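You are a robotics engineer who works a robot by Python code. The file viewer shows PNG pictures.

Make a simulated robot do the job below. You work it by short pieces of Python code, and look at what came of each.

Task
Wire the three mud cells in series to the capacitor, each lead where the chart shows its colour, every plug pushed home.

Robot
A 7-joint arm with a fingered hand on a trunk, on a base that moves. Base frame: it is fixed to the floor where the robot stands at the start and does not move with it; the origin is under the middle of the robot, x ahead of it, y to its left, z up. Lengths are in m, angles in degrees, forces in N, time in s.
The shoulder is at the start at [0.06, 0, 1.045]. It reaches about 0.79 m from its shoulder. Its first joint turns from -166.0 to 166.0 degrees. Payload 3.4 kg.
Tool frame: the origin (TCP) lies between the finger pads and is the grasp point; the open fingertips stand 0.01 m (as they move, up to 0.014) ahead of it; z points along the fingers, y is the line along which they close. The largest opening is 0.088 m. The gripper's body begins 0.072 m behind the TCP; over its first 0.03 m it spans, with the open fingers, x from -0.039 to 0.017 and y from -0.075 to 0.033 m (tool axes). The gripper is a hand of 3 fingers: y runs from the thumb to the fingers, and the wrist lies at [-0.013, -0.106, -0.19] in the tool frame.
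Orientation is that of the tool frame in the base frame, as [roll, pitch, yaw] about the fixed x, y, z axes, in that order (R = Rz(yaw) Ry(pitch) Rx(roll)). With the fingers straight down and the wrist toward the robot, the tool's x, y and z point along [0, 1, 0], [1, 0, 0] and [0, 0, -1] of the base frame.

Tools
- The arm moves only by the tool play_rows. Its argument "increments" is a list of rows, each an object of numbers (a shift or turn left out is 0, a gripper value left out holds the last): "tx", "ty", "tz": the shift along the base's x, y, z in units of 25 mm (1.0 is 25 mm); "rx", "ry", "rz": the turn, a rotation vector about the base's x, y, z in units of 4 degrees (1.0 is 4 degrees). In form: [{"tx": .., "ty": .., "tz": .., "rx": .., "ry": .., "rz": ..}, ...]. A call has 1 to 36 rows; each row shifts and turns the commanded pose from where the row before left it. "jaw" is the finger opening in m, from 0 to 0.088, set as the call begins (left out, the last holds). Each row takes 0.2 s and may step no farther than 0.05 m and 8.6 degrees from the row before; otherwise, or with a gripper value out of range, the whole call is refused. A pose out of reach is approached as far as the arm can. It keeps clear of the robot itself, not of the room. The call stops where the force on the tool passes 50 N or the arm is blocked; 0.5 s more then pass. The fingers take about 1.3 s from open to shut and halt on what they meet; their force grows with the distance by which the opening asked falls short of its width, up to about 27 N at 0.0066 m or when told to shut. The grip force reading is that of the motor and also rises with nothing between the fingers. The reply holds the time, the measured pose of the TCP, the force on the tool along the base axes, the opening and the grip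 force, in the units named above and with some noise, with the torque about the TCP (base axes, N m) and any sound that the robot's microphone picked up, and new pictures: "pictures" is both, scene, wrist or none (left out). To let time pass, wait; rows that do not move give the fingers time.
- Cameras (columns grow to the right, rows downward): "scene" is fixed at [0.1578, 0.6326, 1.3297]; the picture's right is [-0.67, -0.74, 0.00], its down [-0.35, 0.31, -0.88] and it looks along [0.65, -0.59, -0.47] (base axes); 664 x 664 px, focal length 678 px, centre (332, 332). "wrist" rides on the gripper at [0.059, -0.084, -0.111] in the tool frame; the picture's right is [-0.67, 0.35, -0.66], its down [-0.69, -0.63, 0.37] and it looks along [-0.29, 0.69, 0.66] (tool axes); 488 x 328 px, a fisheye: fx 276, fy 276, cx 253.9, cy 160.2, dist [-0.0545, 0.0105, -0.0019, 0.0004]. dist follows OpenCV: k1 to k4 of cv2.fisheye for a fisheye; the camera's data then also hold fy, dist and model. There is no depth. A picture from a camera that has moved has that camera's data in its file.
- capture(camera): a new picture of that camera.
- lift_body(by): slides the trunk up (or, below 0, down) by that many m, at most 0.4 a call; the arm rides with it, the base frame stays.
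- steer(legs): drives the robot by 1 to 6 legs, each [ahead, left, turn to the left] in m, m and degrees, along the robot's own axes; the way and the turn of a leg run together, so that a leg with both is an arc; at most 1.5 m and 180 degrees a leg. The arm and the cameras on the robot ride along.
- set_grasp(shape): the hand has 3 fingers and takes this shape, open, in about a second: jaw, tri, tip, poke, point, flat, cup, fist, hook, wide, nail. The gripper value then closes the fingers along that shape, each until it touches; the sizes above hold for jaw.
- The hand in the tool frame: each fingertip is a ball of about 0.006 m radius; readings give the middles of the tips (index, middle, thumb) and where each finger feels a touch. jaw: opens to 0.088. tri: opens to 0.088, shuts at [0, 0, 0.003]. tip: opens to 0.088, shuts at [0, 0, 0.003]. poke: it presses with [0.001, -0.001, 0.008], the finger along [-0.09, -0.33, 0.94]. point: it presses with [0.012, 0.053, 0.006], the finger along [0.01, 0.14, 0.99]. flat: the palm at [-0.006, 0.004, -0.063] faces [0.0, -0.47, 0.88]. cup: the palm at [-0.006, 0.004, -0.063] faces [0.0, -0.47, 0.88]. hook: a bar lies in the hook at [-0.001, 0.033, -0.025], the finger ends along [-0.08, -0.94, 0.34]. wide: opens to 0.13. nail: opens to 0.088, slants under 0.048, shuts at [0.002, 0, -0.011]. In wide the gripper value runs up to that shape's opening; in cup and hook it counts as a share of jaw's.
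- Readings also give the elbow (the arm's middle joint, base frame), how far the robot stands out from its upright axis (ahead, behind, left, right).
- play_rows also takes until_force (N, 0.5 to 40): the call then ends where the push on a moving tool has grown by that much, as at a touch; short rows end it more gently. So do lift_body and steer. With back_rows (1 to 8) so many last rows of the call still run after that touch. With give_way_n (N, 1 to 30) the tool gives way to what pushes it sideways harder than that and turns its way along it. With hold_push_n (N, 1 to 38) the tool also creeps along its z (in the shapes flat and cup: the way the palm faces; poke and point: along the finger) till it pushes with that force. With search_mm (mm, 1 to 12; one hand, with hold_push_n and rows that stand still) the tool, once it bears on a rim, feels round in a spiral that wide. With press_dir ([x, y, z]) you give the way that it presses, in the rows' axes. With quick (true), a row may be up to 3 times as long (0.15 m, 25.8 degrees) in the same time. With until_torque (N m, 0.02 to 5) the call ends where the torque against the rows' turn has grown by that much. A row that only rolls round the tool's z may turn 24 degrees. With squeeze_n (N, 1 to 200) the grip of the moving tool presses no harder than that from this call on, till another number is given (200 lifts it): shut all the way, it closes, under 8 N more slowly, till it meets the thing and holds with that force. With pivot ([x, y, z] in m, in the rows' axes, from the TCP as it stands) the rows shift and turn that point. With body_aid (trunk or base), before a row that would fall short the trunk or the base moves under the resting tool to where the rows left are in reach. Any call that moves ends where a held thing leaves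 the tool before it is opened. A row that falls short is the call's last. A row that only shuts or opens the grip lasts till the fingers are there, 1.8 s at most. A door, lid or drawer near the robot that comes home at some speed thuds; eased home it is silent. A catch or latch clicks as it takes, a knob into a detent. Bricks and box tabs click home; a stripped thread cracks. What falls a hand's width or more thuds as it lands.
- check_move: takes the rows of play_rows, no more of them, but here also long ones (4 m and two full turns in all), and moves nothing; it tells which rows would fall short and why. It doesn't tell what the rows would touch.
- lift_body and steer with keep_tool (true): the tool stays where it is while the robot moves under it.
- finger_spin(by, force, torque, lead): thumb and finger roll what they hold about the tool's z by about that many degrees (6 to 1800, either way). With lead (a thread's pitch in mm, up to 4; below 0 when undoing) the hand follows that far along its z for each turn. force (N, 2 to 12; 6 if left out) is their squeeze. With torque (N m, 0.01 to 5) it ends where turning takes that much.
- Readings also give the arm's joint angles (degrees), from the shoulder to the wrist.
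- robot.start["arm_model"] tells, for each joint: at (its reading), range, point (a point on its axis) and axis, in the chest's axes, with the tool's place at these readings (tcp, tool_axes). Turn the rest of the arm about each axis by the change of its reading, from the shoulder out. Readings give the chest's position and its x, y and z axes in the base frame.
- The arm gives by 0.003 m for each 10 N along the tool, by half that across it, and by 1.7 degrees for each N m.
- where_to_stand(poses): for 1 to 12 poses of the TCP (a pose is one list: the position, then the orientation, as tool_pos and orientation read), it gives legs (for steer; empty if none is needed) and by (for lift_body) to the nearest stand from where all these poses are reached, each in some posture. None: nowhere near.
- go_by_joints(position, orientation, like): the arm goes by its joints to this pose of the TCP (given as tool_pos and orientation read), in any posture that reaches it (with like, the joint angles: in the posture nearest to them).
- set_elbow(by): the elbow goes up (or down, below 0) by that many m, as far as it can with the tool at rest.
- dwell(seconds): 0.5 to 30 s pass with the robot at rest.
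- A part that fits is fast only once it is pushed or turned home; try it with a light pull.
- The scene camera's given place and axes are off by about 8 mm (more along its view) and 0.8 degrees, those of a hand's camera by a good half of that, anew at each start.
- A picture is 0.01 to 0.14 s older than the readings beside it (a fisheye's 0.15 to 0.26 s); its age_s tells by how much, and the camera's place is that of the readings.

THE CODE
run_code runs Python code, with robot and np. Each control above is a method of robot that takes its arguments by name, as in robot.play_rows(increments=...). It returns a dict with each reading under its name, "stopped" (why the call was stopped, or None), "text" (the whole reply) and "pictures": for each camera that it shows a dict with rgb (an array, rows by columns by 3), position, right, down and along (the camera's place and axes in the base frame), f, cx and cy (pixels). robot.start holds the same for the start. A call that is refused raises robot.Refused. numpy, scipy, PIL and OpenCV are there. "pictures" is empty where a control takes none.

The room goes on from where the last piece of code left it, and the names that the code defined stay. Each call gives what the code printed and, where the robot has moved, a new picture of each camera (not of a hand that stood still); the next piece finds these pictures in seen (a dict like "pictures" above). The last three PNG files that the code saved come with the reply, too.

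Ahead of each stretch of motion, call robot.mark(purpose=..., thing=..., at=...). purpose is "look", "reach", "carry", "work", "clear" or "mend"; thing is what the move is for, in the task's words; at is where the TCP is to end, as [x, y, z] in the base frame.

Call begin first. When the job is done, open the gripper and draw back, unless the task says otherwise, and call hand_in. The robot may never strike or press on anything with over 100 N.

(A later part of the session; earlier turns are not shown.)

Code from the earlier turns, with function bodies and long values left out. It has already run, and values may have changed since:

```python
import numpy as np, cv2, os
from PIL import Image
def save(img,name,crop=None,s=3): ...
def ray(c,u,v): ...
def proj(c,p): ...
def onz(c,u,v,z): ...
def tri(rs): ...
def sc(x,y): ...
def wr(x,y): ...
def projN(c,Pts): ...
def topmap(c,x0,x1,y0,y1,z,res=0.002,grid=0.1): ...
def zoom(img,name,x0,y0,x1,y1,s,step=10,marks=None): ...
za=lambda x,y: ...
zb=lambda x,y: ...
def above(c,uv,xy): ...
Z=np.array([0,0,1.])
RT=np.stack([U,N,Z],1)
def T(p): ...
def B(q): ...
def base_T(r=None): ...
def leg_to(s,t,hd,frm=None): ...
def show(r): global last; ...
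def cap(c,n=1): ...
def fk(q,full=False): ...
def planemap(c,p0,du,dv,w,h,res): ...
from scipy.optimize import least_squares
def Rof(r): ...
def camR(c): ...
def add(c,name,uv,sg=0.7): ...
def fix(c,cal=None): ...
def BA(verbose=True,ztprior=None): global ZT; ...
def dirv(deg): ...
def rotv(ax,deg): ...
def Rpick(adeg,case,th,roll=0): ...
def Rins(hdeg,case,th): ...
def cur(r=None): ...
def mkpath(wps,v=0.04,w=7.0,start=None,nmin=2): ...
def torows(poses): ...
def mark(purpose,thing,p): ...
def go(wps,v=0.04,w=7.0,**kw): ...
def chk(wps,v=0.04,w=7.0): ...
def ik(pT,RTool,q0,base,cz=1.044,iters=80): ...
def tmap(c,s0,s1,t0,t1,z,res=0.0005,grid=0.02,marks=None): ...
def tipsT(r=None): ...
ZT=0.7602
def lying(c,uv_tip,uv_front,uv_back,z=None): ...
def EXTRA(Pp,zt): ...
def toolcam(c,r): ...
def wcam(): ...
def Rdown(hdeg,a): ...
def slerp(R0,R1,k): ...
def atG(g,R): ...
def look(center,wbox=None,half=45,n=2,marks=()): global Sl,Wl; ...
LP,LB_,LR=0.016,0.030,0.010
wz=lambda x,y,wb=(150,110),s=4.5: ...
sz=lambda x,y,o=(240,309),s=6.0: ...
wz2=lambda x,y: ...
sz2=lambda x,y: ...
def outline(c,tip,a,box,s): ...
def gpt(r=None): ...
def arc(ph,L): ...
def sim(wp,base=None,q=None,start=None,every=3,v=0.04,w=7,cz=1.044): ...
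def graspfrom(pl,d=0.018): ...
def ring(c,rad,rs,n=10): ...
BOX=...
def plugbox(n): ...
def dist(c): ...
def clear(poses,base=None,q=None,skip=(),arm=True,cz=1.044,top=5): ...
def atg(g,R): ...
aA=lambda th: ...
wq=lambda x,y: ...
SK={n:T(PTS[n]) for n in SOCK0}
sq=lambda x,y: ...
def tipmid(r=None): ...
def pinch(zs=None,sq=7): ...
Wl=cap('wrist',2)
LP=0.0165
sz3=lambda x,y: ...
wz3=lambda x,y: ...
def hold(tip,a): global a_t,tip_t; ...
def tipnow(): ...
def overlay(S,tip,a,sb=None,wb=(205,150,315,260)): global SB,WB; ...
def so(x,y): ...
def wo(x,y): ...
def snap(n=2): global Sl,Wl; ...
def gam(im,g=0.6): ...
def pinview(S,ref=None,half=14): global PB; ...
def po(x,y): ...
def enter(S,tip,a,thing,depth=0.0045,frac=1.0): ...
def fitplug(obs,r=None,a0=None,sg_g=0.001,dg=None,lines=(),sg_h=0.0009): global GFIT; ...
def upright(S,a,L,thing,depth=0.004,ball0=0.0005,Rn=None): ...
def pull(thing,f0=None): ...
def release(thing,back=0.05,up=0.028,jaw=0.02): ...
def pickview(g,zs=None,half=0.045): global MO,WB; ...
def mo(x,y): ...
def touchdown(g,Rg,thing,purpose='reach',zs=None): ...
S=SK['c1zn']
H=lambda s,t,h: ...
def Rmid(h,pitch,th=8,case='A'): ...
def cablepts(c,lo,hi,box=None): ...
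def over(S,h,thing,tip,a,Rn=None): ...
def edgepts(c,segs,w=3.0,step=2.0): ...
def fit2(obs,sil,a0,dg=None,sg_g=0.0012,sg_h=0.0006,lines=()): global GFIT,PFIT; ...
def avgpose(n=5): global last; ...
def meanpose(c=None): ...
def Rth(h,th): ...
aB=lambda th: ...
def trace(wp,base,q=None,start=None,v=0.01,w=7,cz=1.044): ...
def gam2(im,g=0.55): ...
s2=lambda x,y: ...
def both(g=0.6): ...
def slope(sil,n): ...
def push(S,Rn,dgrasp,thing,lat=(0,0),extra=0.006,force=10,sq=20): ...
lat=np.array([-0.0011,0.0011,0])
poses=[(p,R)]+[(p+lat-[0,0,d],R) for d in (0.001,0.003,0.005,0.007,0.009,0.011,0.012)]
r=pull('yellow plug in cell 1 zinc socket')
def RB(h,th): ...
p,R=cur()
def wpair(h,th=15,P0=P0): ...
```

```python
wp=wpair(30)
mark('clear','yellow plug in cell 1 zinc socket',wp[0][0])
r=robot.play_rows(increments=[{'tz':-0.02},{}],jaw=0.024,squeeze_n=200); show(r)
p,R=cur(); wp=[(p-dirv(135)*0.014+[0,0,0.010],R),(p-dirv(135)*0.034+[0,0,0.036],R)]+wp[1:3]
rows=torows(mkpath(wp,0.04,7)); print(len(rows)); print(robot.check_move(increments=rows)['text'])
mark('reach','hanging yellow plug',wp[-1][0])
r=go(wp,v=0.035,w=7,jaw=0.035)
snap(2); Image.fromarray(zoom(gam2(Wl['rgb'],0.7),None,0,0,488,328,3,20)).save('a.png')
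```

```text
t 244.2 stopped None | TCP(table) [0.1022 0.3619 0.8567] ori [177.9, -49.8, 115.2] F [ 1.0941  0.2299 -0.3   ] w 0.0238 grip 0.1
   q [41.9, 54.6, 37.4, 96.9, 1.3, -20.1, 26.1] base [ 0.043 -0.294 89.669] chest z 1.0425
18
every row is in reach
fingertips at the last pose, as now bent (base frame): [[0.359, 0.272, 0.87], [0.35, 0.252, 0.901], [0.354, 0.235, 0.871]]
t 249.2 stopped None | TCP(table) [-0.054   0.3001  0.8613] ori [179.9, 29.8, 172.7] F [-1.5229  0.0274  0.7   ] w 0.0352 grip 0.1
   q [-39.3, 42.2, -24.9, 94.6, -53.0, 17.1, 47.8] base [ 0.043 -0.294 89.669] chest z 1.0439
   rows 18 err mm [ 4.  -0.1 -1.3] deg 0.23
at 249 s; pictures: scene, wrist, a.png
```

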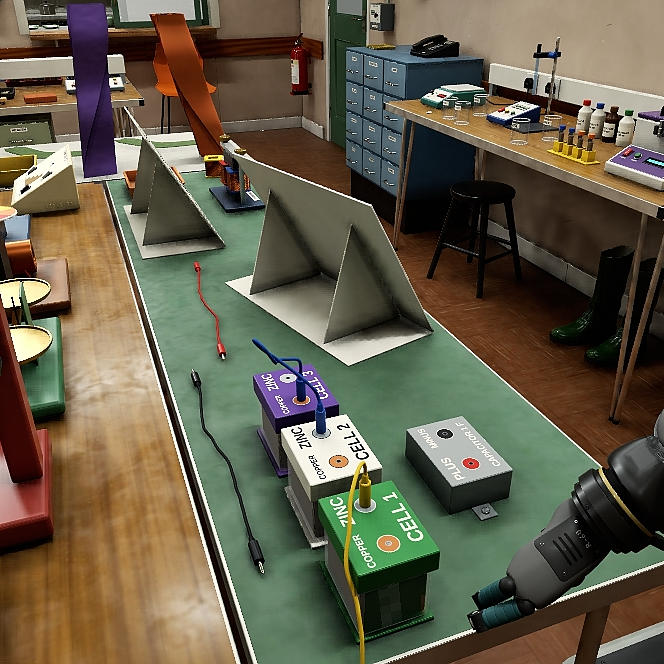

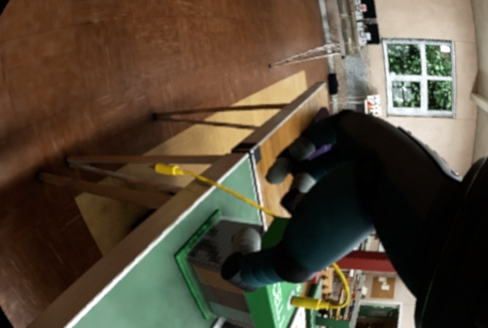

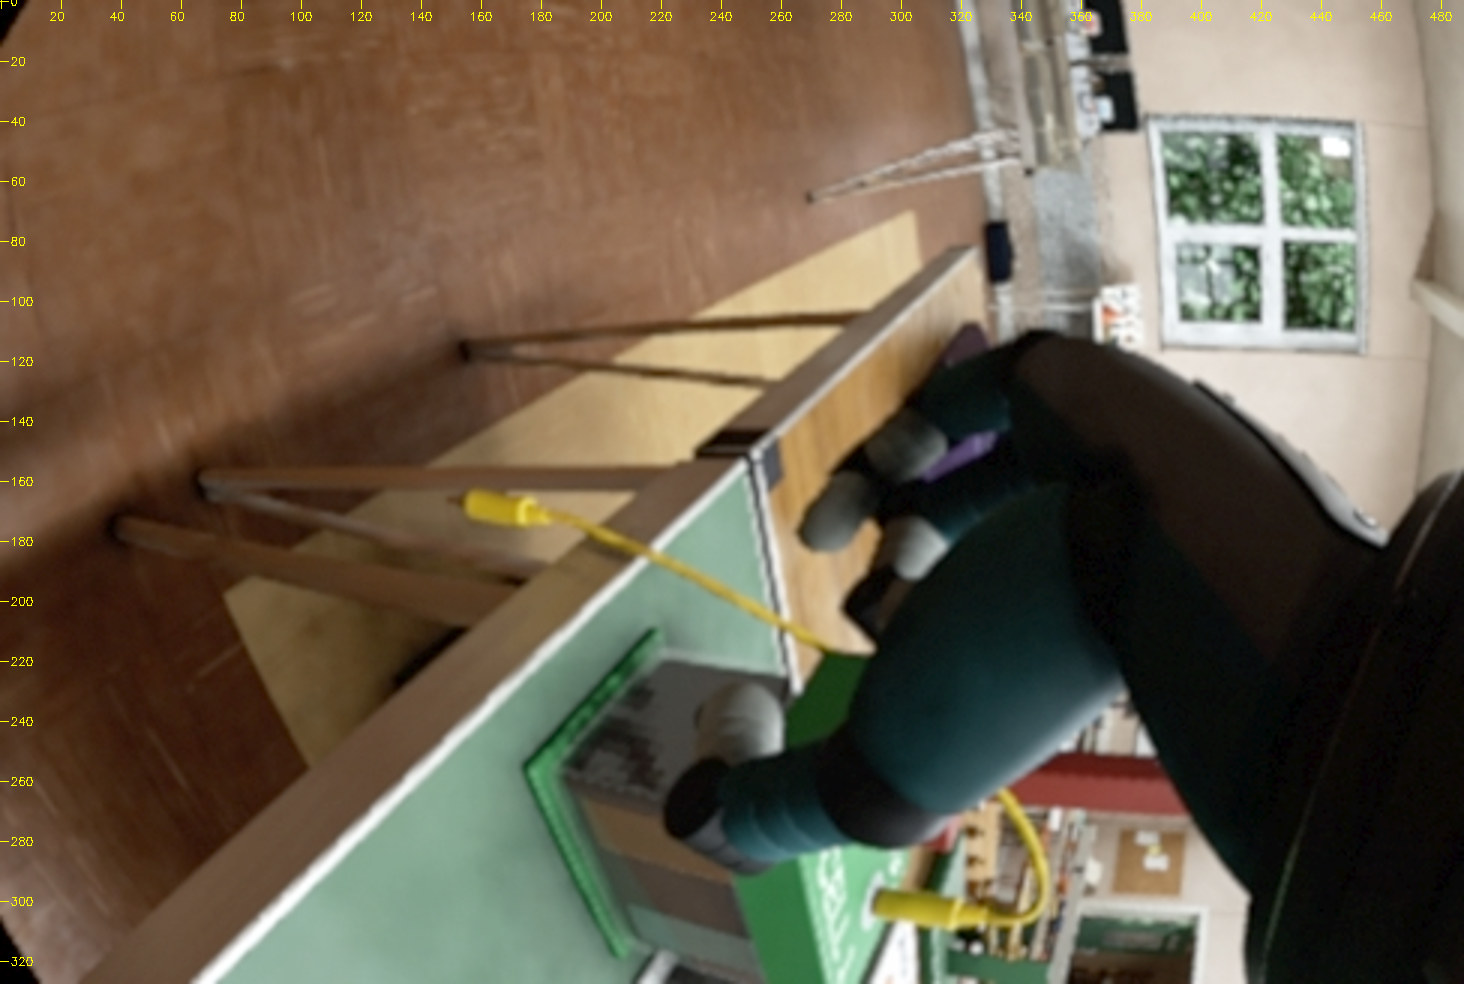

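```python
WA=Wl; c=fix(Wl)
def rayT(c,u,v):
    o,d=ray(c,u,v); return T(o),RT.T@d
for nm,(u,v) in dict(front=(155.5,167.3),back=(176.5,170.3),edge=(217,186),c2=(250,204),c3=(272,215)).items():
    o,d=rayT(c,u,v); print(nm,[ (o+d*(s_-o[0])/d[0]).round(3).tolist() for s_ in (-0.03,-0.015,0.0)],d)
for u,v in ((217,183),(100,299),(245,157)):
    o,d=rayT(c,u,v); print('table edge',(o+d*(ZT-o[2])/d[2]).round(3))
for u,v in ((195,176),(100,257),(228,152)):
    o,d=rayT(c,u,v); print('lower edge',(o+d*(0-o[0])/d[0]).round(3))
Image.fromarray(zoom(gam2(Wl['rgb'],0.7),None,140,140,230,200,12,10)).save('a.png')
```

```text
front [[-0.03, 0.383, 0.7], [-0.015, 0.411, 0.667], [0.0, 0.439, 0.634]] [ 0.3287  0.6125 -0.7189]
back [[-0.03, 0.38, 0.736], [-0.015, 0.407, 0.708], [0.0, 0.435, 0.68]] [ 0.359   0.6572 -0.6627]
edge [[-0.03, 0.357, 0.801], [-0.015, 0.381, 0.782], [0.0, 0.405, 0.764]] [ 0.4432  0.714  -0.542 ]
c2 [[-0.03, 0.336, 0.842], [-0.015, 0.357, 0.829], [0.0, 0.378, 0.817]] [ 0.5209  0.7358 -0.4328]
c3 [[-0.03, 0.326, 0.863], [-0.015, 0.346, 0.853], [0.0, 0.365, 0.844]] [ 0.5653  0.7441 -0.3561]
table edge [-0.     0.411  0.761]
table edge [0.002 0.228 0.761]
table edge [-0.     0.483  0.761]
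lower edge [0.    0.423 0.72 ]
lower edge [0.    0.263 0.722]
lower edge [0.    0.499 0.726]
at 249 s; pictures: a.png
```

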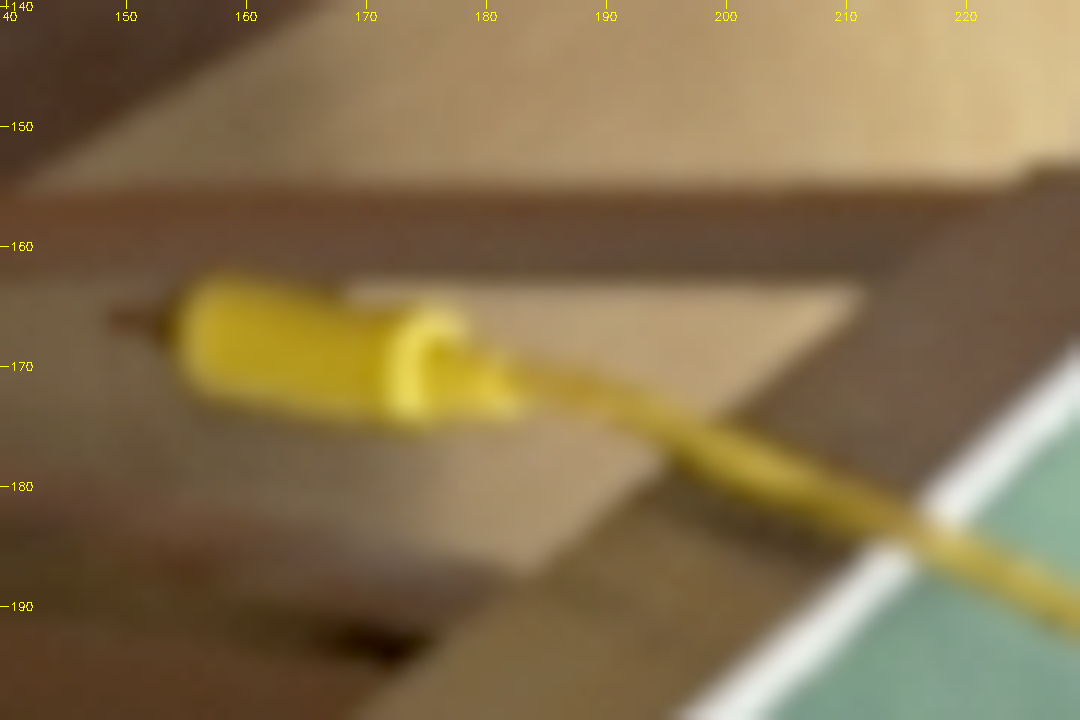

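```python
P0=np.array([-0.010,0.418,0.677]); hv=dirv(30); gt=np.array([0,0,0.003])
wp=[(P0-hv*0.085+[0,0,0.075],Rth(207,148)),atg(P0-hv*0.055+[0,0,0.012],RB(30,15))]
sim(wp+[atg(P0,RB(30,15))],every=2); chk(wp+[atg(P0,RB(30,15))])
```

```text
0 [-41.  42. -26.  95. -53.  17.  49.] err 0.0001 0.0 elbow [-0.07 -0.07  1.22] wrist [-0.107  0.176  1.032] cam [-0.141  0.182  0.934]
2 [-44.  52. -29.  87. -57.  18.  53.] err 0.0 0.0 elbow [-0.1  -0.06  1.18] wrist [-0.132  0.19   0.996] cam [-0.157  0.199  0.895]
4 [-48.  70. -35.  73. -61.  20.  58.] err 0.0001 0.0 elbow [-0.13 -0.05  1.11] wrist [-0.161  0.207  0.928] cam [-0.167  0.222  0.824]
6 [-48.  86. -39.  59. -65.  26.  62.] err 0.0001 0.0 elbow [-0.13 -0.04  1.04] wrist [-0.174  0.211  0.854] cam [-0.162  0.234  0.753]
8 [-42. 104. -41.  39. -69.  37.  62.] err 0.0 0.0 elbow [-0.1  -0.03  0.96] wrist [-0.169  0.207  0.769] cam [-0.139  0.241  0.675]
10 [-25. 115. -33.  14. -78.  41.  52.] err 0.0027 0.4 elbow [-0.03 -0.02  0.91] wrist [-0.124  0.226  0.742] cam [-0.092  0.265  0.648]
11 [-24. 116. -35.  14. -78.  40.  53.] err 0.0045 0.6 elbow [-0.03 -0.02  0.91] wrist [-0.112  0.23   0.743] cam [-0.082  0.272  0.647]
11 would fall short: row 10 (row 10: joint 2 at its end (1 is at the shoulder); short by 0.026 m and 0.0 degrees; the last pose is in reach with the trunk moved by -0.15 m; with body_aid the robot looks for a place from which the rows are in reach)
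fingertips at the last pose, as now bent (base frame): [[0.431, 0.368, 0.68], [0.409, 0.338, 0.696], [0.438, 0.321, 0.68]]
at 249 s; pictures: scene, wrist
```

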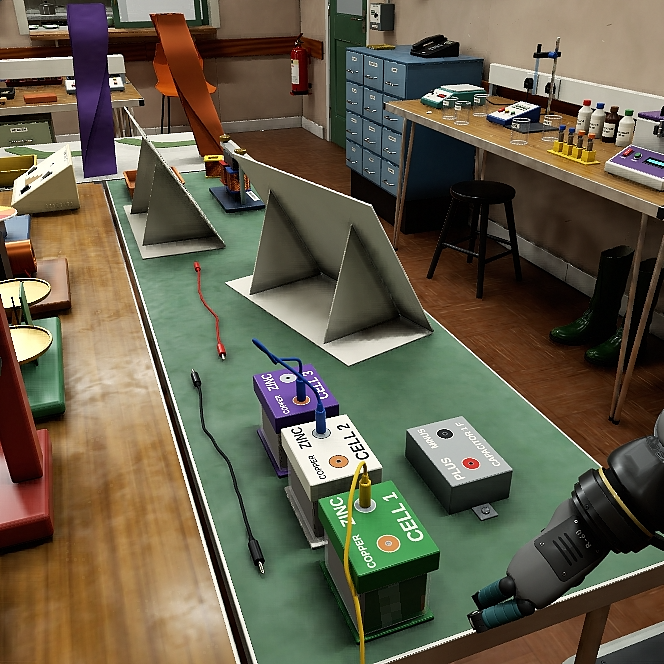

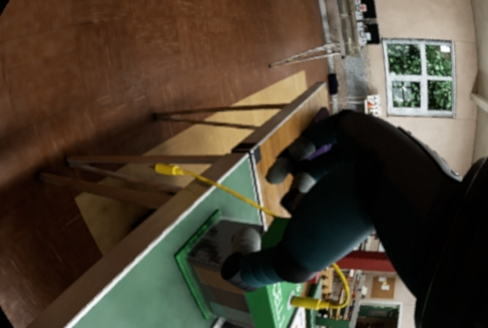

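```python
p,R=cur(); S2=SK['c2cu']
for dz in (-0.09,-0.12):
    st=(p+[0,0,dz],R)
    wp=[(P0-hv*0.085+[0,0,0.045],Rth(207,148)),atg(P0-hv*0.055+[0,0,0.008],RB(30,15)),atg(P0,RB(30,15))]
    q=trace(wp,base_T(),start=st,cz=1.044+dz,v=0.03); clear(mkpath(wp,start=st),cz=1.044+dz)
    wp2=[atg([-0.05,0.40,0.72],RB(30,15)),atg([-0.04,0.37,0.88],RB(40,15)),atg([0.06,0.31,0.96],RB(60,15)),atg(S2+[-0.01,-0.02,0.07],RB(75,15)),atg(S2+[0,0,0.016],RB(75,15))]
    sim(wp2,q=q,start=wp[-1],cz=1.044+dz); clear(mkpath(wp2,start=wp[-1]),q=q,cz=1.044+dz)
```

```text
err 0.0002 end [-43.  95. -50.  54. -76.  27.  71.] min [-51.  42. -50.  54. -76.  17.  49.] max [-41.  95. -26.  95. -53.  31.  71.] maxstep 7.0
clear: [(('flange', 'table'), 46, 11), (('palm', 'table'), 58, 11), (('wrist', 'table'), 66, 11), (('forearm', 'table'), 76, 11), (('cam', 'table'), 77, 11)] ik err 0.0001 q [-43.  95. -50.  54. -76.  27.  70.]
0 [-43.  95. -50.  54. -76.  27.  71.] err 0.0002 0.0 elbow [-0.11 -0.03  0.91] wrist [-0.115  0.235  0.739] cam [-0.082  0.272  0.647]
3 [-55.  85. -53.  70. -76.  24.  70.] err 0.0001 0.0 elbow [-0.15 -0.06  0.96] wrist [-0.151  0.21   0.801] cam [-0.118  0.247  0.709]
6 [ -66.   69.  -64.   92. -121.   13.  107.] err 0.0 0.0 elbow [-0.17 -0.1   1.04] wrist [-0.122  0.181  0.917] cam [-0.093  0.222  0.825]
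9 [ -20.   17.  -10.  116. -163.   32.   90.] err 0.0 0.0 elbow [ 0.01 -0.13  1.19] wrist [-0.02   0.119  1.003] cam [-0.003  0.165  0.912]
12 [  83.   61.   87.  117. -164.   15.   22.] err 0.0 0.0 elbow [ 0.27 -0.17  1.08] wrist [0.143 0.108 1.013] cam [0.148 0.157 0.921]
15 [  79.   77.   79.   99. -164.   -6.    3.] err 0.0 0.0 elbow [ 0.29 -0.16  1.01] wrist [0.234 0.146 0.946] cam [0.232 0.196 0.854]
16 [  78.   79.   78.   97. -164.   -6.    1.] err 0.0 0.0 elbow [ 0.29 -0.15  1.  ] wrist [0.235 0.151 0.933] cam [0.233 0.2   0.841]
clear: [(('fing', 'c2'), 8, 16), (('fing', 'c1'), 9, 16), (('thumb', 'c2'), 10, 16), (('fing', 'p_c1zn'), 14, 16), (('cam', 'cap'), 15, 16)] ik err 0.0002 q [  78.   79.   78.   97. -164.   -6.    1.]
   err 0.0002 end [-46.  90. -51.  61. -79.  25.  72.] min [-53.  42. -51.  61. -79.  17.  49.] max [-41.  90. -26.  95. -53.  29.  72.] maxstep 7.0
clear: [(('flange', 'table'), 46, 11), (('palm', 'table'), 58, 11), (('wrist', 'table'), 66, 11), (('cam', 'table'), 77, 11), (('thumb', 'c1'), 77, 11)] ik err 0.0001 q [-46.  90. -51.  60. -79.  25.  72.]
0 [-46.  90. -51.  61. -79.  25.  72.] err 0.0002 0.0 elbow [-0.12 -0.03  0.9 ] wrist [-0.115  0.235  0.739] cam [-0.082  0.272  0.647]
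3 [-56.  80. -52.  73. -79.  23.  69.] err 0.0 0.0 elbow [-0.16 -0.06  0.95] wrist [-0.151  0.21   0.801] cam [-0.118  0.247  0.709]
6 [ -66.   63.  -64.   92. -118.   12.   99.] err 0.0 0.0 elbow [-0.16 -0.11  1.03] wrist [-0.122  0.181  0.917] cam [-0.093  0.222  0.825]
9 [ -25.   14.  -16.  115. -161.   27.   88.] err 0.0001 0.0 elbow [ 0.01 -0.14  1.17] wrist [-0.02   0.119  1.003] cam [-0.003  0.165  0.912]
12 [  84.   54.   89.  115. -164.   11.   29.] err 0.0 0.0 elbow [ 0.25 -0.18  1.08] wrist [0.143 0.108 1.013] cam [0.148 0.157 0.921]
15 [  80.   72.   80.   99. -164.   -8.    9.] err 0.0 0.0 elbow [ 0.28 -0.16  1.  ] wrist [0.234 0.146 0.946] cam [0.232 0.196 0.854]
16 [  79.   74.   79.   98. -164.   -7.    6.] err 0.0 0.0 elbow [ 0.28 -0.15  0.99] wrist [0.235 0.151 0.933] cam [0.233 0.2   0.841]
clear: [(('fing', 'c2'), 8, 16), (('fing', 'c1'), 9, 16), (('thumb', 'c2'), 10, 16), (('fing', 'p_c1zn'), 14, 16), (('cam', 'cap'), 15, 16)] ik err 0.0002 q [  79.   74.   79.   98. -164.   -7.    6.]
at 249 s; pictures: none, as the robot has not moved
```

```python
pre=atg(P0-hv*0.055+[0,0,0.006],RB(30,15))
mark('reach','hanging yellow plug',pre[0])
r=robot.set_grasp(shape='jaw'); show(r)
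r=robot.lift_body(by=-0.12); show(r)
wp=[(P0-hv*0.085+[0,0,0.035],Rth(207,148)),pre]
c_=chk(wp+[atg(P0,RB(30,15))])
if 'every row' in c_['text']:
    r=go(wp,v=0.03,w=7,jaw=0.04); print(r['fingertips'])
snap(3); Image.fromarray(zoom(gam2(Wl['rgb'],0.7),None,0,0,488,328,3,20)).save('a.png')
```

```text
t 250.1 stopped None | TCP(table) [-0.0538  0.3001  0.8616] ori [179.9, 29.8, 172.7] F [ 0.2058 -0.2401 -0.1   ] w 0.083 grip 0.1
   q [-39.3, 42.1, -24.9, 94.6, -53.1, 17.1, 47.8] base [ 0.043 -0.294 89.669] chest z 1.0439
t 252.1 stopped None | TCP(table) [-0.052   0.3009  0.7422] ori [179.8, 29.7, 172.7] F [-0.5934 -0.1338  1.    ] w 0.0877 grip 0.0
   q [-38.4, 41.7, -23.7, 94.5, -54.4, 17.7, 48.5] base [ 0.043 -0.294 89.669] chest z 0.9231
11 every row is in reach
fingertips at the last pose, as now bent (base frame): [[0.437, 0.394, 0.672], [0.441, 0.395, 0.685], [0.45, 0.296, 0.677]]
t 254.3 stopped None | TCP(table) [-0.0602  0.3882  0.6828] ori [-179.4, 75.3, -171.9] F [ 0.614  -0.1818  0.6   ] w 0.0407 grip 0.1
   q [-50.6, 86.1, -45.3, 63.3, -75.9, 30.9, 65.7] base [ 0.043 -0.294 89.669] chest z 0.9232
   rows 9 err mm [0.1 0.8 1. ] deg 0.46
[[0.0051, 0.0267, 0.0035], [-0.0097, 0.026, 0.0036], [0.0, -0.0273, 0.0033]]
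at 254 s; pictures: scene, wrist, a.png
```

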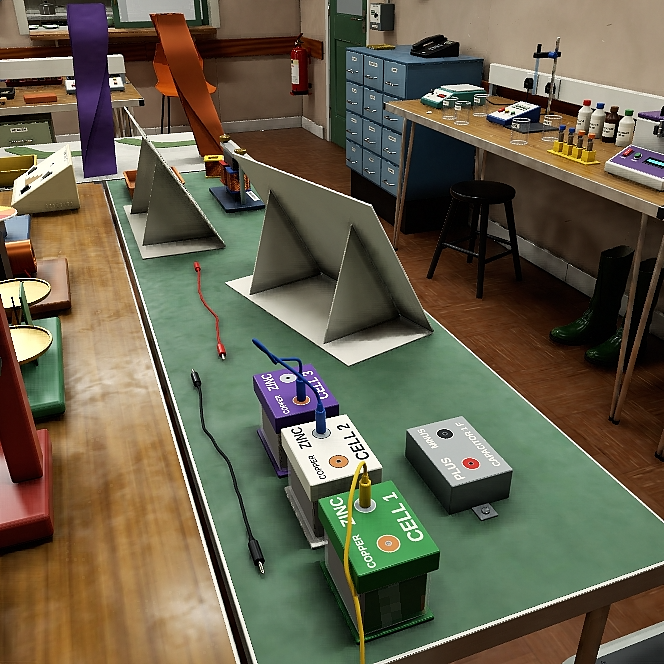

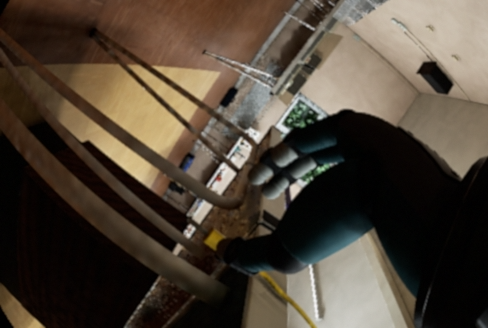

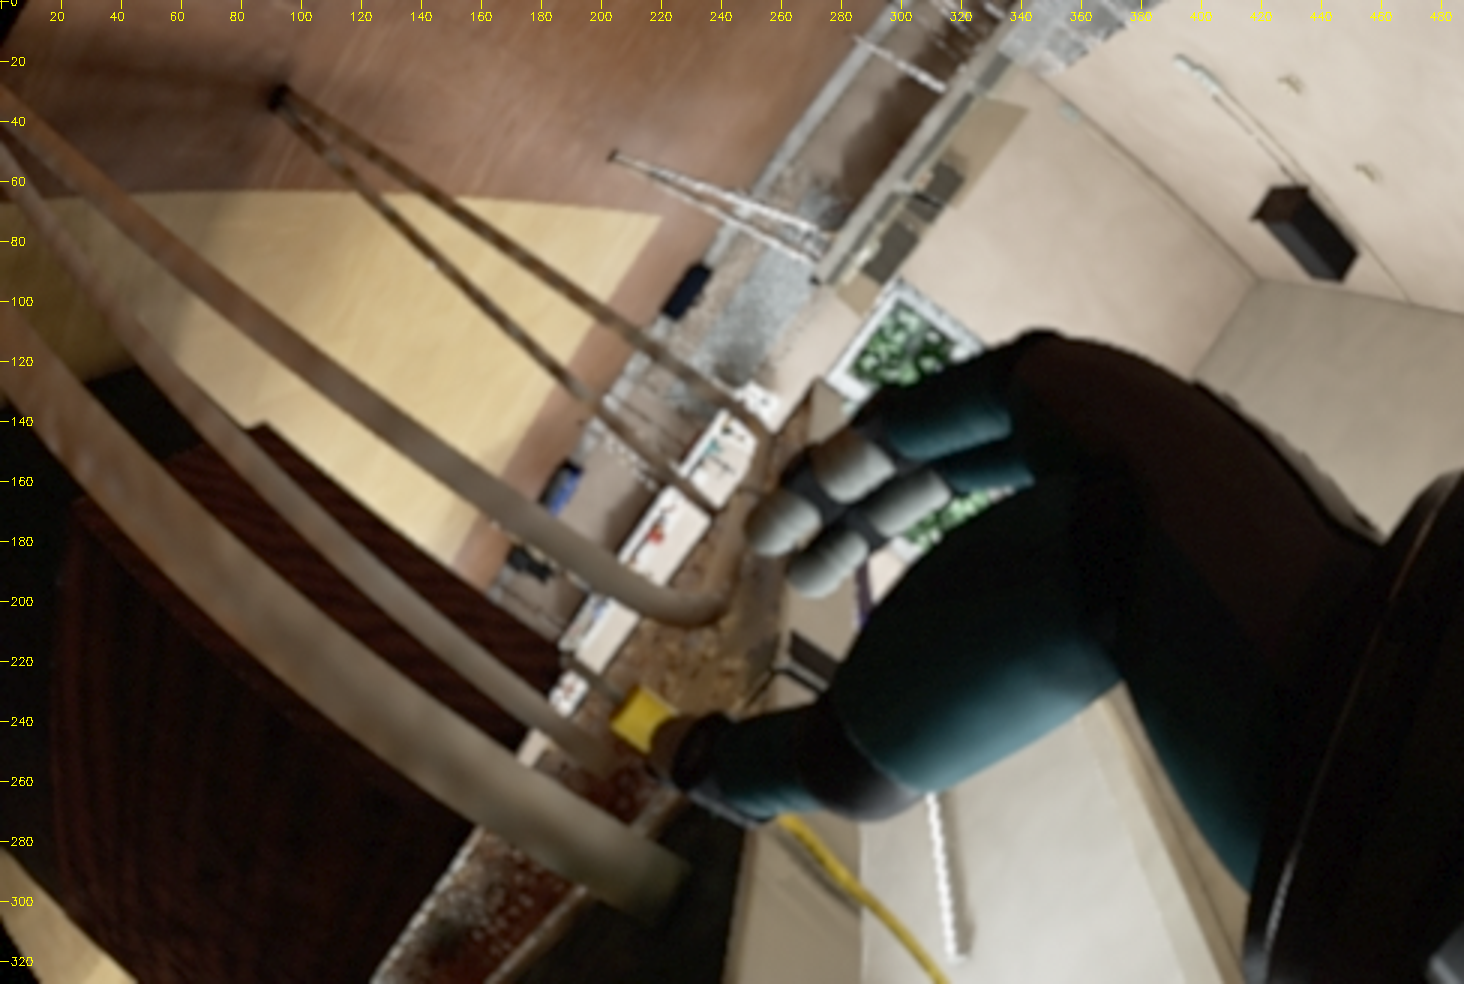

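```python
Image.fromarray(zoom(gam2(Wl['rgb'],0.55),None,175,205,285,295,10,10)).save('a.png')
W3=cap('wrist',1); Image.fromarray(zoom(gam2(W3['rgb'],0.55),None,175,205,285,295,10,10)).save('b.png')
```

```text
at 254 s; pictures: a.png, b.png
```

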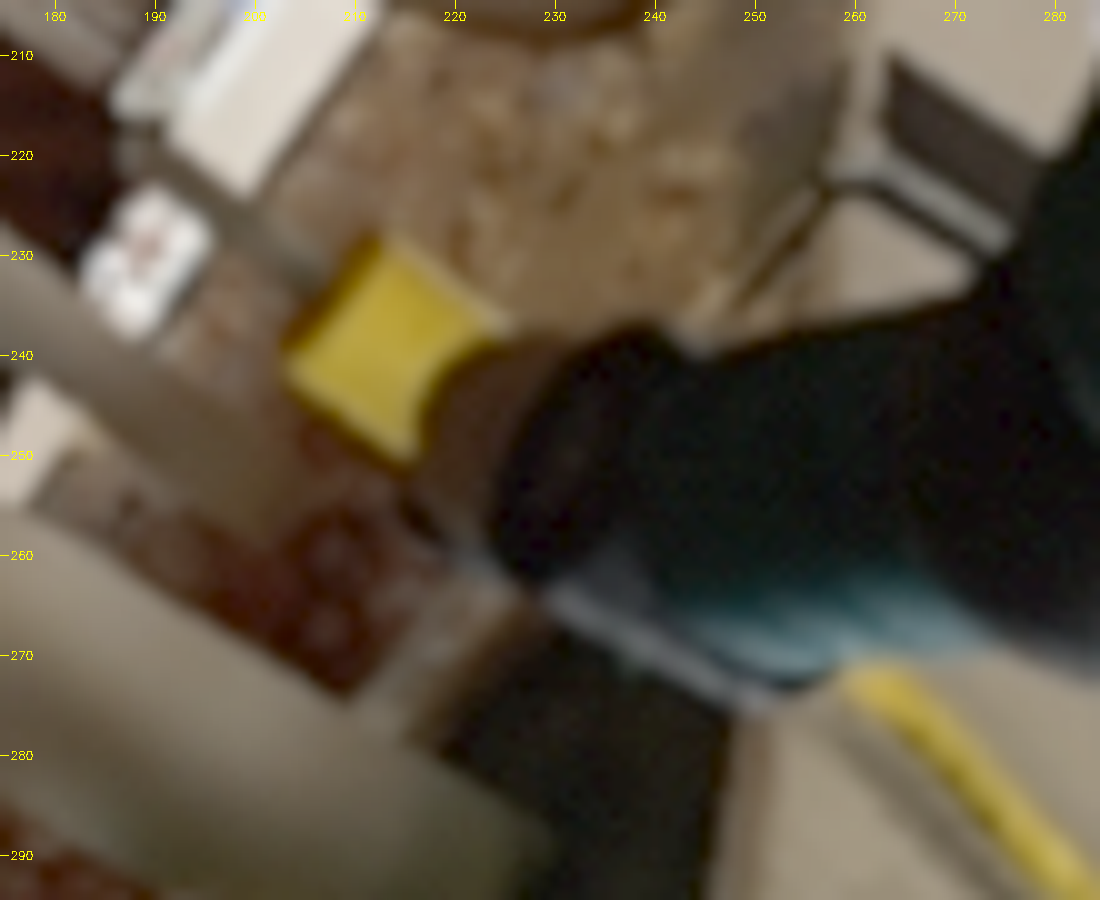

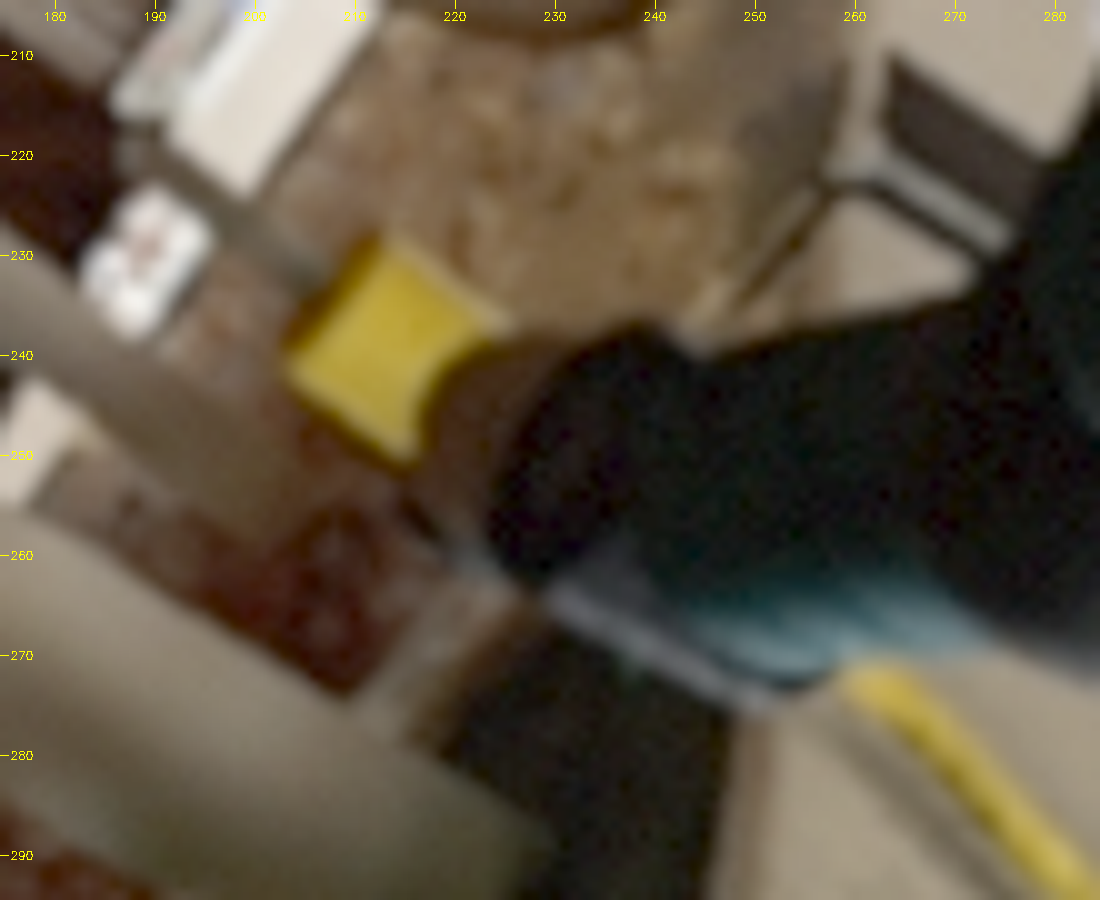

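```python
def fitfree(obs,t0,a0,lines=()):
    cs={id(o[0]):fix(o[0]) for o in list(obs)+list(lines)}
    def res(x):
        tip=x[:3]; a=x[3:6]/np.linalg.norm(x[3:6])
        rr=[(proj(cs[id(c)],B(tip-a*l))-[u,v])/sg for c,l,u,v,sg in obs]+[[(np.linalg.norm(x[3:6])-1)*100]]
        for c,u,v,sg in lines:
            A=proj(cs[id(c)],B(tip)); Bq=proj(cs[id(c)],B(tip-a*0.046)); n=(Bq-A)[::-1]*[1,-1]; n/=np.linalg.norm(n); rr.append([(np.array([u,v])-A)@n/sg])
        return np.concatenate(rr)
    s=least_squares(res,np.r_[t0,a0],x_scale=[.001]*3+[.03]*3); tip=s.x[:3]; a=s.x[3:6]/np.linalg.norm(s.x[3:6])
    print('tip',tip,'axis',a,'+-',(np.sqrt(np.diag(np.linalg.inv(s.jac.T@s.jac)))*1e3).round(1),'res',s.fun.round(1)); return tip,a
obs=[(WA,0.0005,148.8,165.9,1.5),(WA,LP,157,167.4,1.0),(WA,LP+LB_,175.3,170.2,1.0),(WA,LP+LB_+LR,181.5,171.8,1.2),(Wl,0.0,186.5,218.8,0.8),(Wl,LP,207.3,234.2,0.7)]
tip,a=fitfree(obs,P0-[0,0,0.03],np.array([0,0,-1.]),lines=[(Wl,219,243.2,0.7)])
g=tip-a*(LP+0.016); print('g',g,'tool',cur()[1].T@(g-cur()[0]))
c=fix(Wl); print('dist',np.linalg.norm(T(c['position'])-(tip-a*LP)),'by width',0.0114*276/15.6)
```

```text
tip [-0.0193  0.4079  0.6578] axis [-0.1059 -0.0149 -0.9943] +- [ 1.1  1.6  0.3 34.4 47.7 10.8] res [-0.1 -0.5  0.3 -0.7 -0.2 -0.1 -0.  -0.5  1.3  0.7 -1.4 -0.1 -0.   0.1]
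g [-0.0158  0.4084  0.6901] tool [-0.0194 -0.0045  0.0451]
dist 0.19190674280096903 by width 0.20169230769230773
at 254 s; pictures: none, as the robot has not moved
```

```python
gt=np.array([-0.002,0,0.0022]); g=tip-a*(LP+0.018); tipF,aF=tip,a
an=a; h_=dirv(30); f=h_-an*(an@h_); f/=np.linalg.norm(f)
ab=aB(14); fz=Z-ab*(ab@Z); fz/=np.linalg.norm(fz)
Rg=np.stack([an,f,np.cross(an,f)],1)@np.stack([ab,fz,np.cross(ab,fz)],1).T; print(Rg.T@a,Rg[:,2])
wp=[atg(g-hv*0.022,Rg),atg(g,Rg)]; clear(mkpath(wp,0.012))
mark('reach','hanging yellow plug',wp[-1][0])
r=go(wp,v=0.014,w=4,jaw=0.03); print(r['fingertips'],r.get('touch'))
snap(3); WB=(185,150,305,270); Image.fromarray(outline(Wl,tipF,aF,WB,7)).save('a.png'); Image.fromarray(zoom(gam2(Wl['rgb'],0.5),None,*WB,7,10)).save('b.png')
```

```text
[ 0.9703 -0.      0.2419] [ 0.8086  0.4825 -0.3367]
clear: [(('flange', 'table'), 47, 7), (('palm', 'table'), 61, 7), (('wrist', 'table'), 65, 7), (('thumb', 'c1'), 67, 7), (('flange', 'c1'), 74, 7)] ik err 0.0002 q [-36. 105. -43.  39. -78.  33.  72.]
t 255.8 stopped None | TCP(table) [-0.018   0.4058  0.692 ] ori [172.7, 70.1, -178.9] F [-0.1303  0.0549 -0.1   ] w 0.0293 grip 0.1
   q [-48.8, 86.4, -52.4, 67.1, -82.8, 20.3, 80.3] base [ 0.043 -0.294 89.669] chest z 0.9232
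   rows 6 err mm [-0.   1.3 -1. ] deg 0.23
[[0.0054, 0.0215, 0.0018], [-0.0091, 0.021, 0.0027], [0.0001, -0.0207, 0.0016]] None
at 256 s; pictures: scene, wrist, a.png, b.png
```

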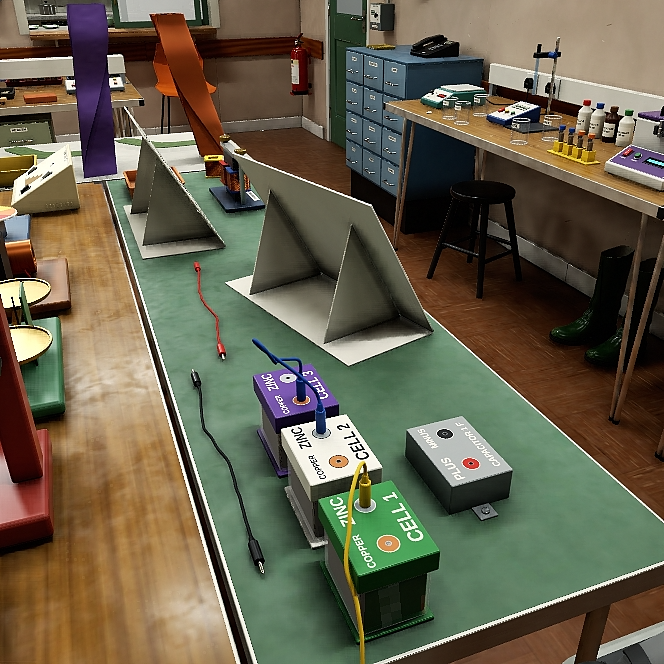

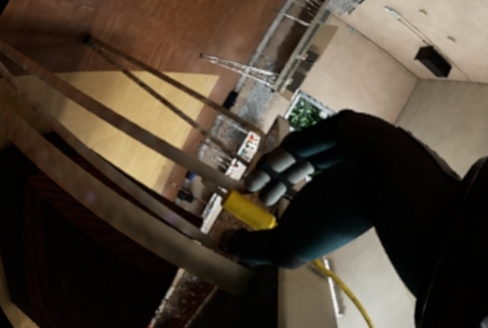

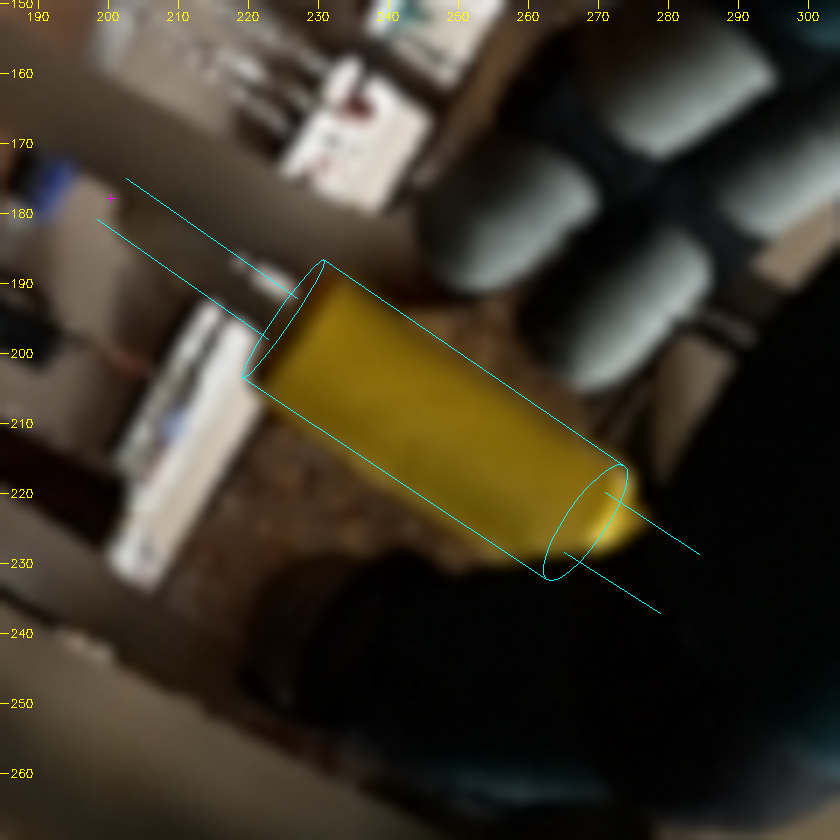

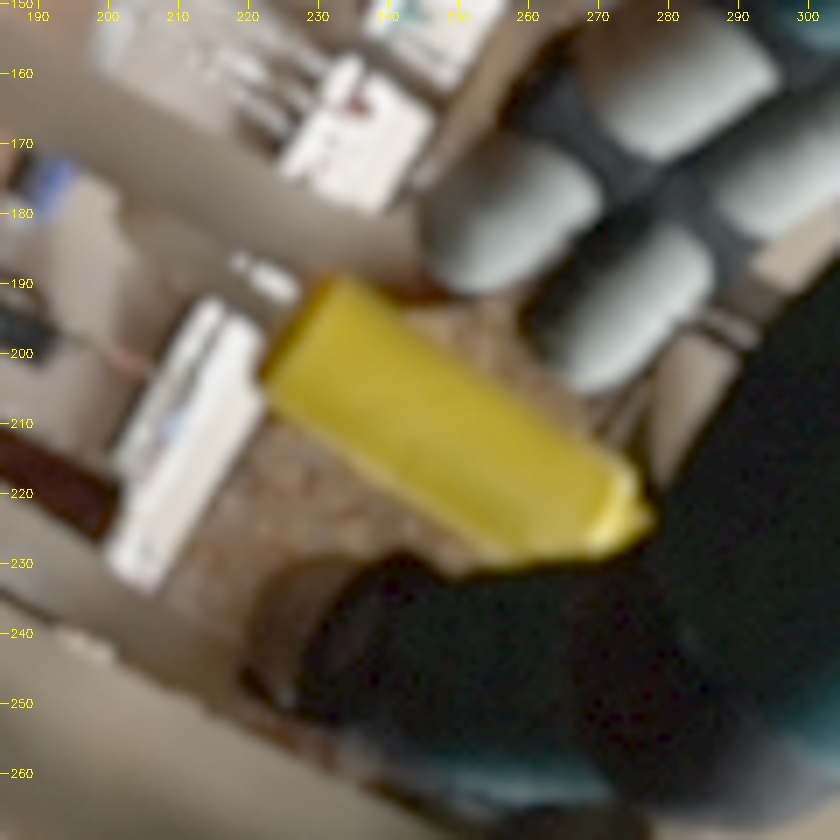

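```python
p,R=cur(); print('axis point in tool',R.T@(g-p))
d=R[:,2]*0.0012
r=robot.play_rows(increments=torows([(p,R),(p+d,R)])+[{}]*5,jaw=0.0,squeeze_n=12); show(r); print(r['fingertips'],r.get('touch'))
snap(2); Image.fromarray(zoom(gam2(Wl['rgb'],0.5),None,*WB,7,10)).save('b.png')
```

```text
axis point in tool [-0.0012  0.0011  0.0032]
t 257.5 stopped None | TCP(table) [-0.0174  0.4067  0.6902] ori [172.4, 70.2, -179.3] F [ 0.6483  0.2641 -0.1   ] w 0.0039 grip 12.5
   q [-48.8, 86.5, -52.5, 67.2, -82.9, 20.2, 80.6] base [ 0.043 -0.294 89.669] chest z 0.9232
[[0.005, 0.0036, 0.0017], [-0.0099, 0.0017, 0.002], [-0.0006, -0.003, 0.0004]] None
at 257 s; pictures: scene, wrist, b.png
```

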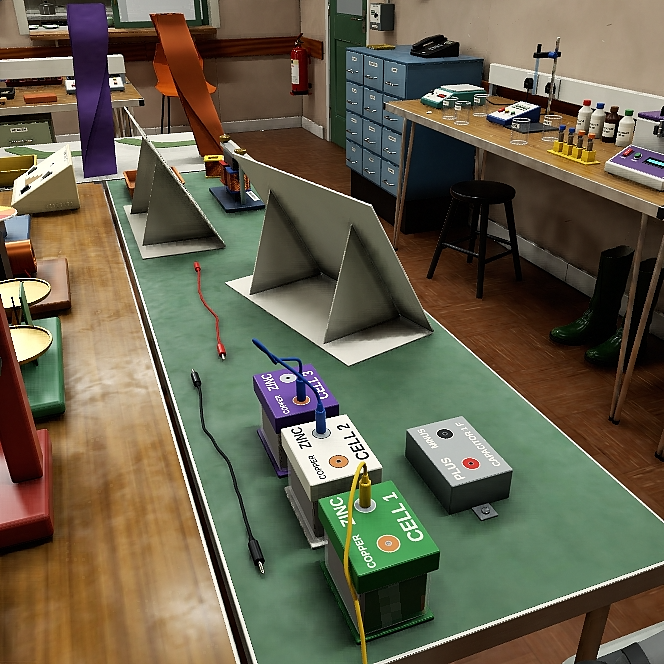

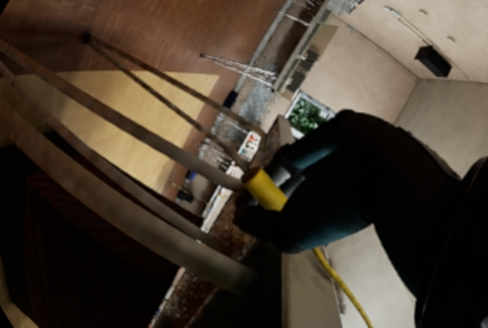

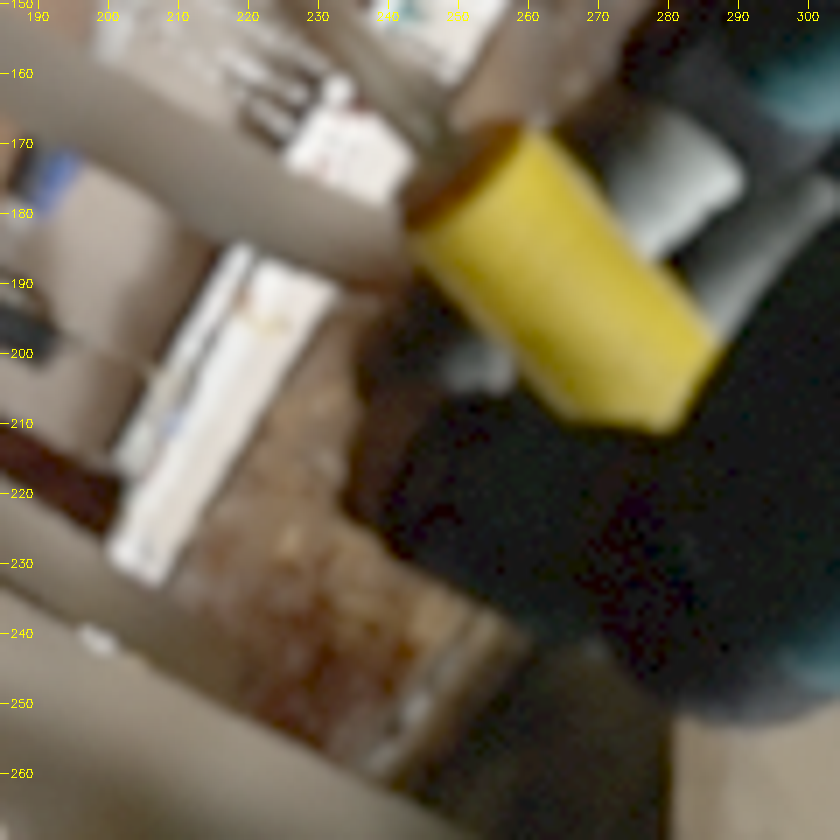

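```python
gt=np.array([0.003,-0.002,-0.0095]); g2=tipF-aF*(LP+0.0185); tgt=atg(g2,Rg)
mark('mend','hanging yellow plug',tgt[0])
r=robot.set_grasp(shape='nail'); show(r)
p,R=cur(); print((tgt[0]-p)*1e3)
r=go([tgt],v=0.004,w=4,jaw=0.022); print(r['fingertips'],r.get('touch'))
Ws=[cap('wrist',1) for i in range(4)]
Image.fromarray(np.vstack([np.hstack([zoom(gam2(w_['rgb'],0.5),None,*WB,5,10) for w_ in Ws[i:i+2]]) for i in (0,2)])).save('b.png')
```

```text
t 258.4 stopped None | TCP(table) [-0.0174  0.4067  0.6902] ori [172.4, 70.2, -179.3] F [-0.1681  0.1475 -0.7   ] w 0.0796 grip 0.0
   q [-48.8, 86.5, -52.6, 67.2, -82.9, 20.2, 80.6] base [ 0.043 -0.294 89.669] chest z 0.9232
[9.483  8.3889 2.1192]
t 260.2 stopped None | TCP(table) [-0.0069  0.4147  0.6921] ori [174.0, 69.8, -177.9] F [ 0.6929 -0.9055 -0.4   ] w 0.0253 grip 4.9
   q [-46.5, 86.5, -52.6, 65.2, -83.0, 19.0, 79.5] base [ 0.043 -0.294 89.669] chest z 0.9232
   rows 6 err mm [-1.1  0.4  0.2] deg 0.48
[[0.0024, 0.0173, -0.0102], [-0.0065, -0.0015, -0.04], [0.0012, -0.0183, -0.0121]] None
at 260 s; pictures: scene, wrist, b.png
```

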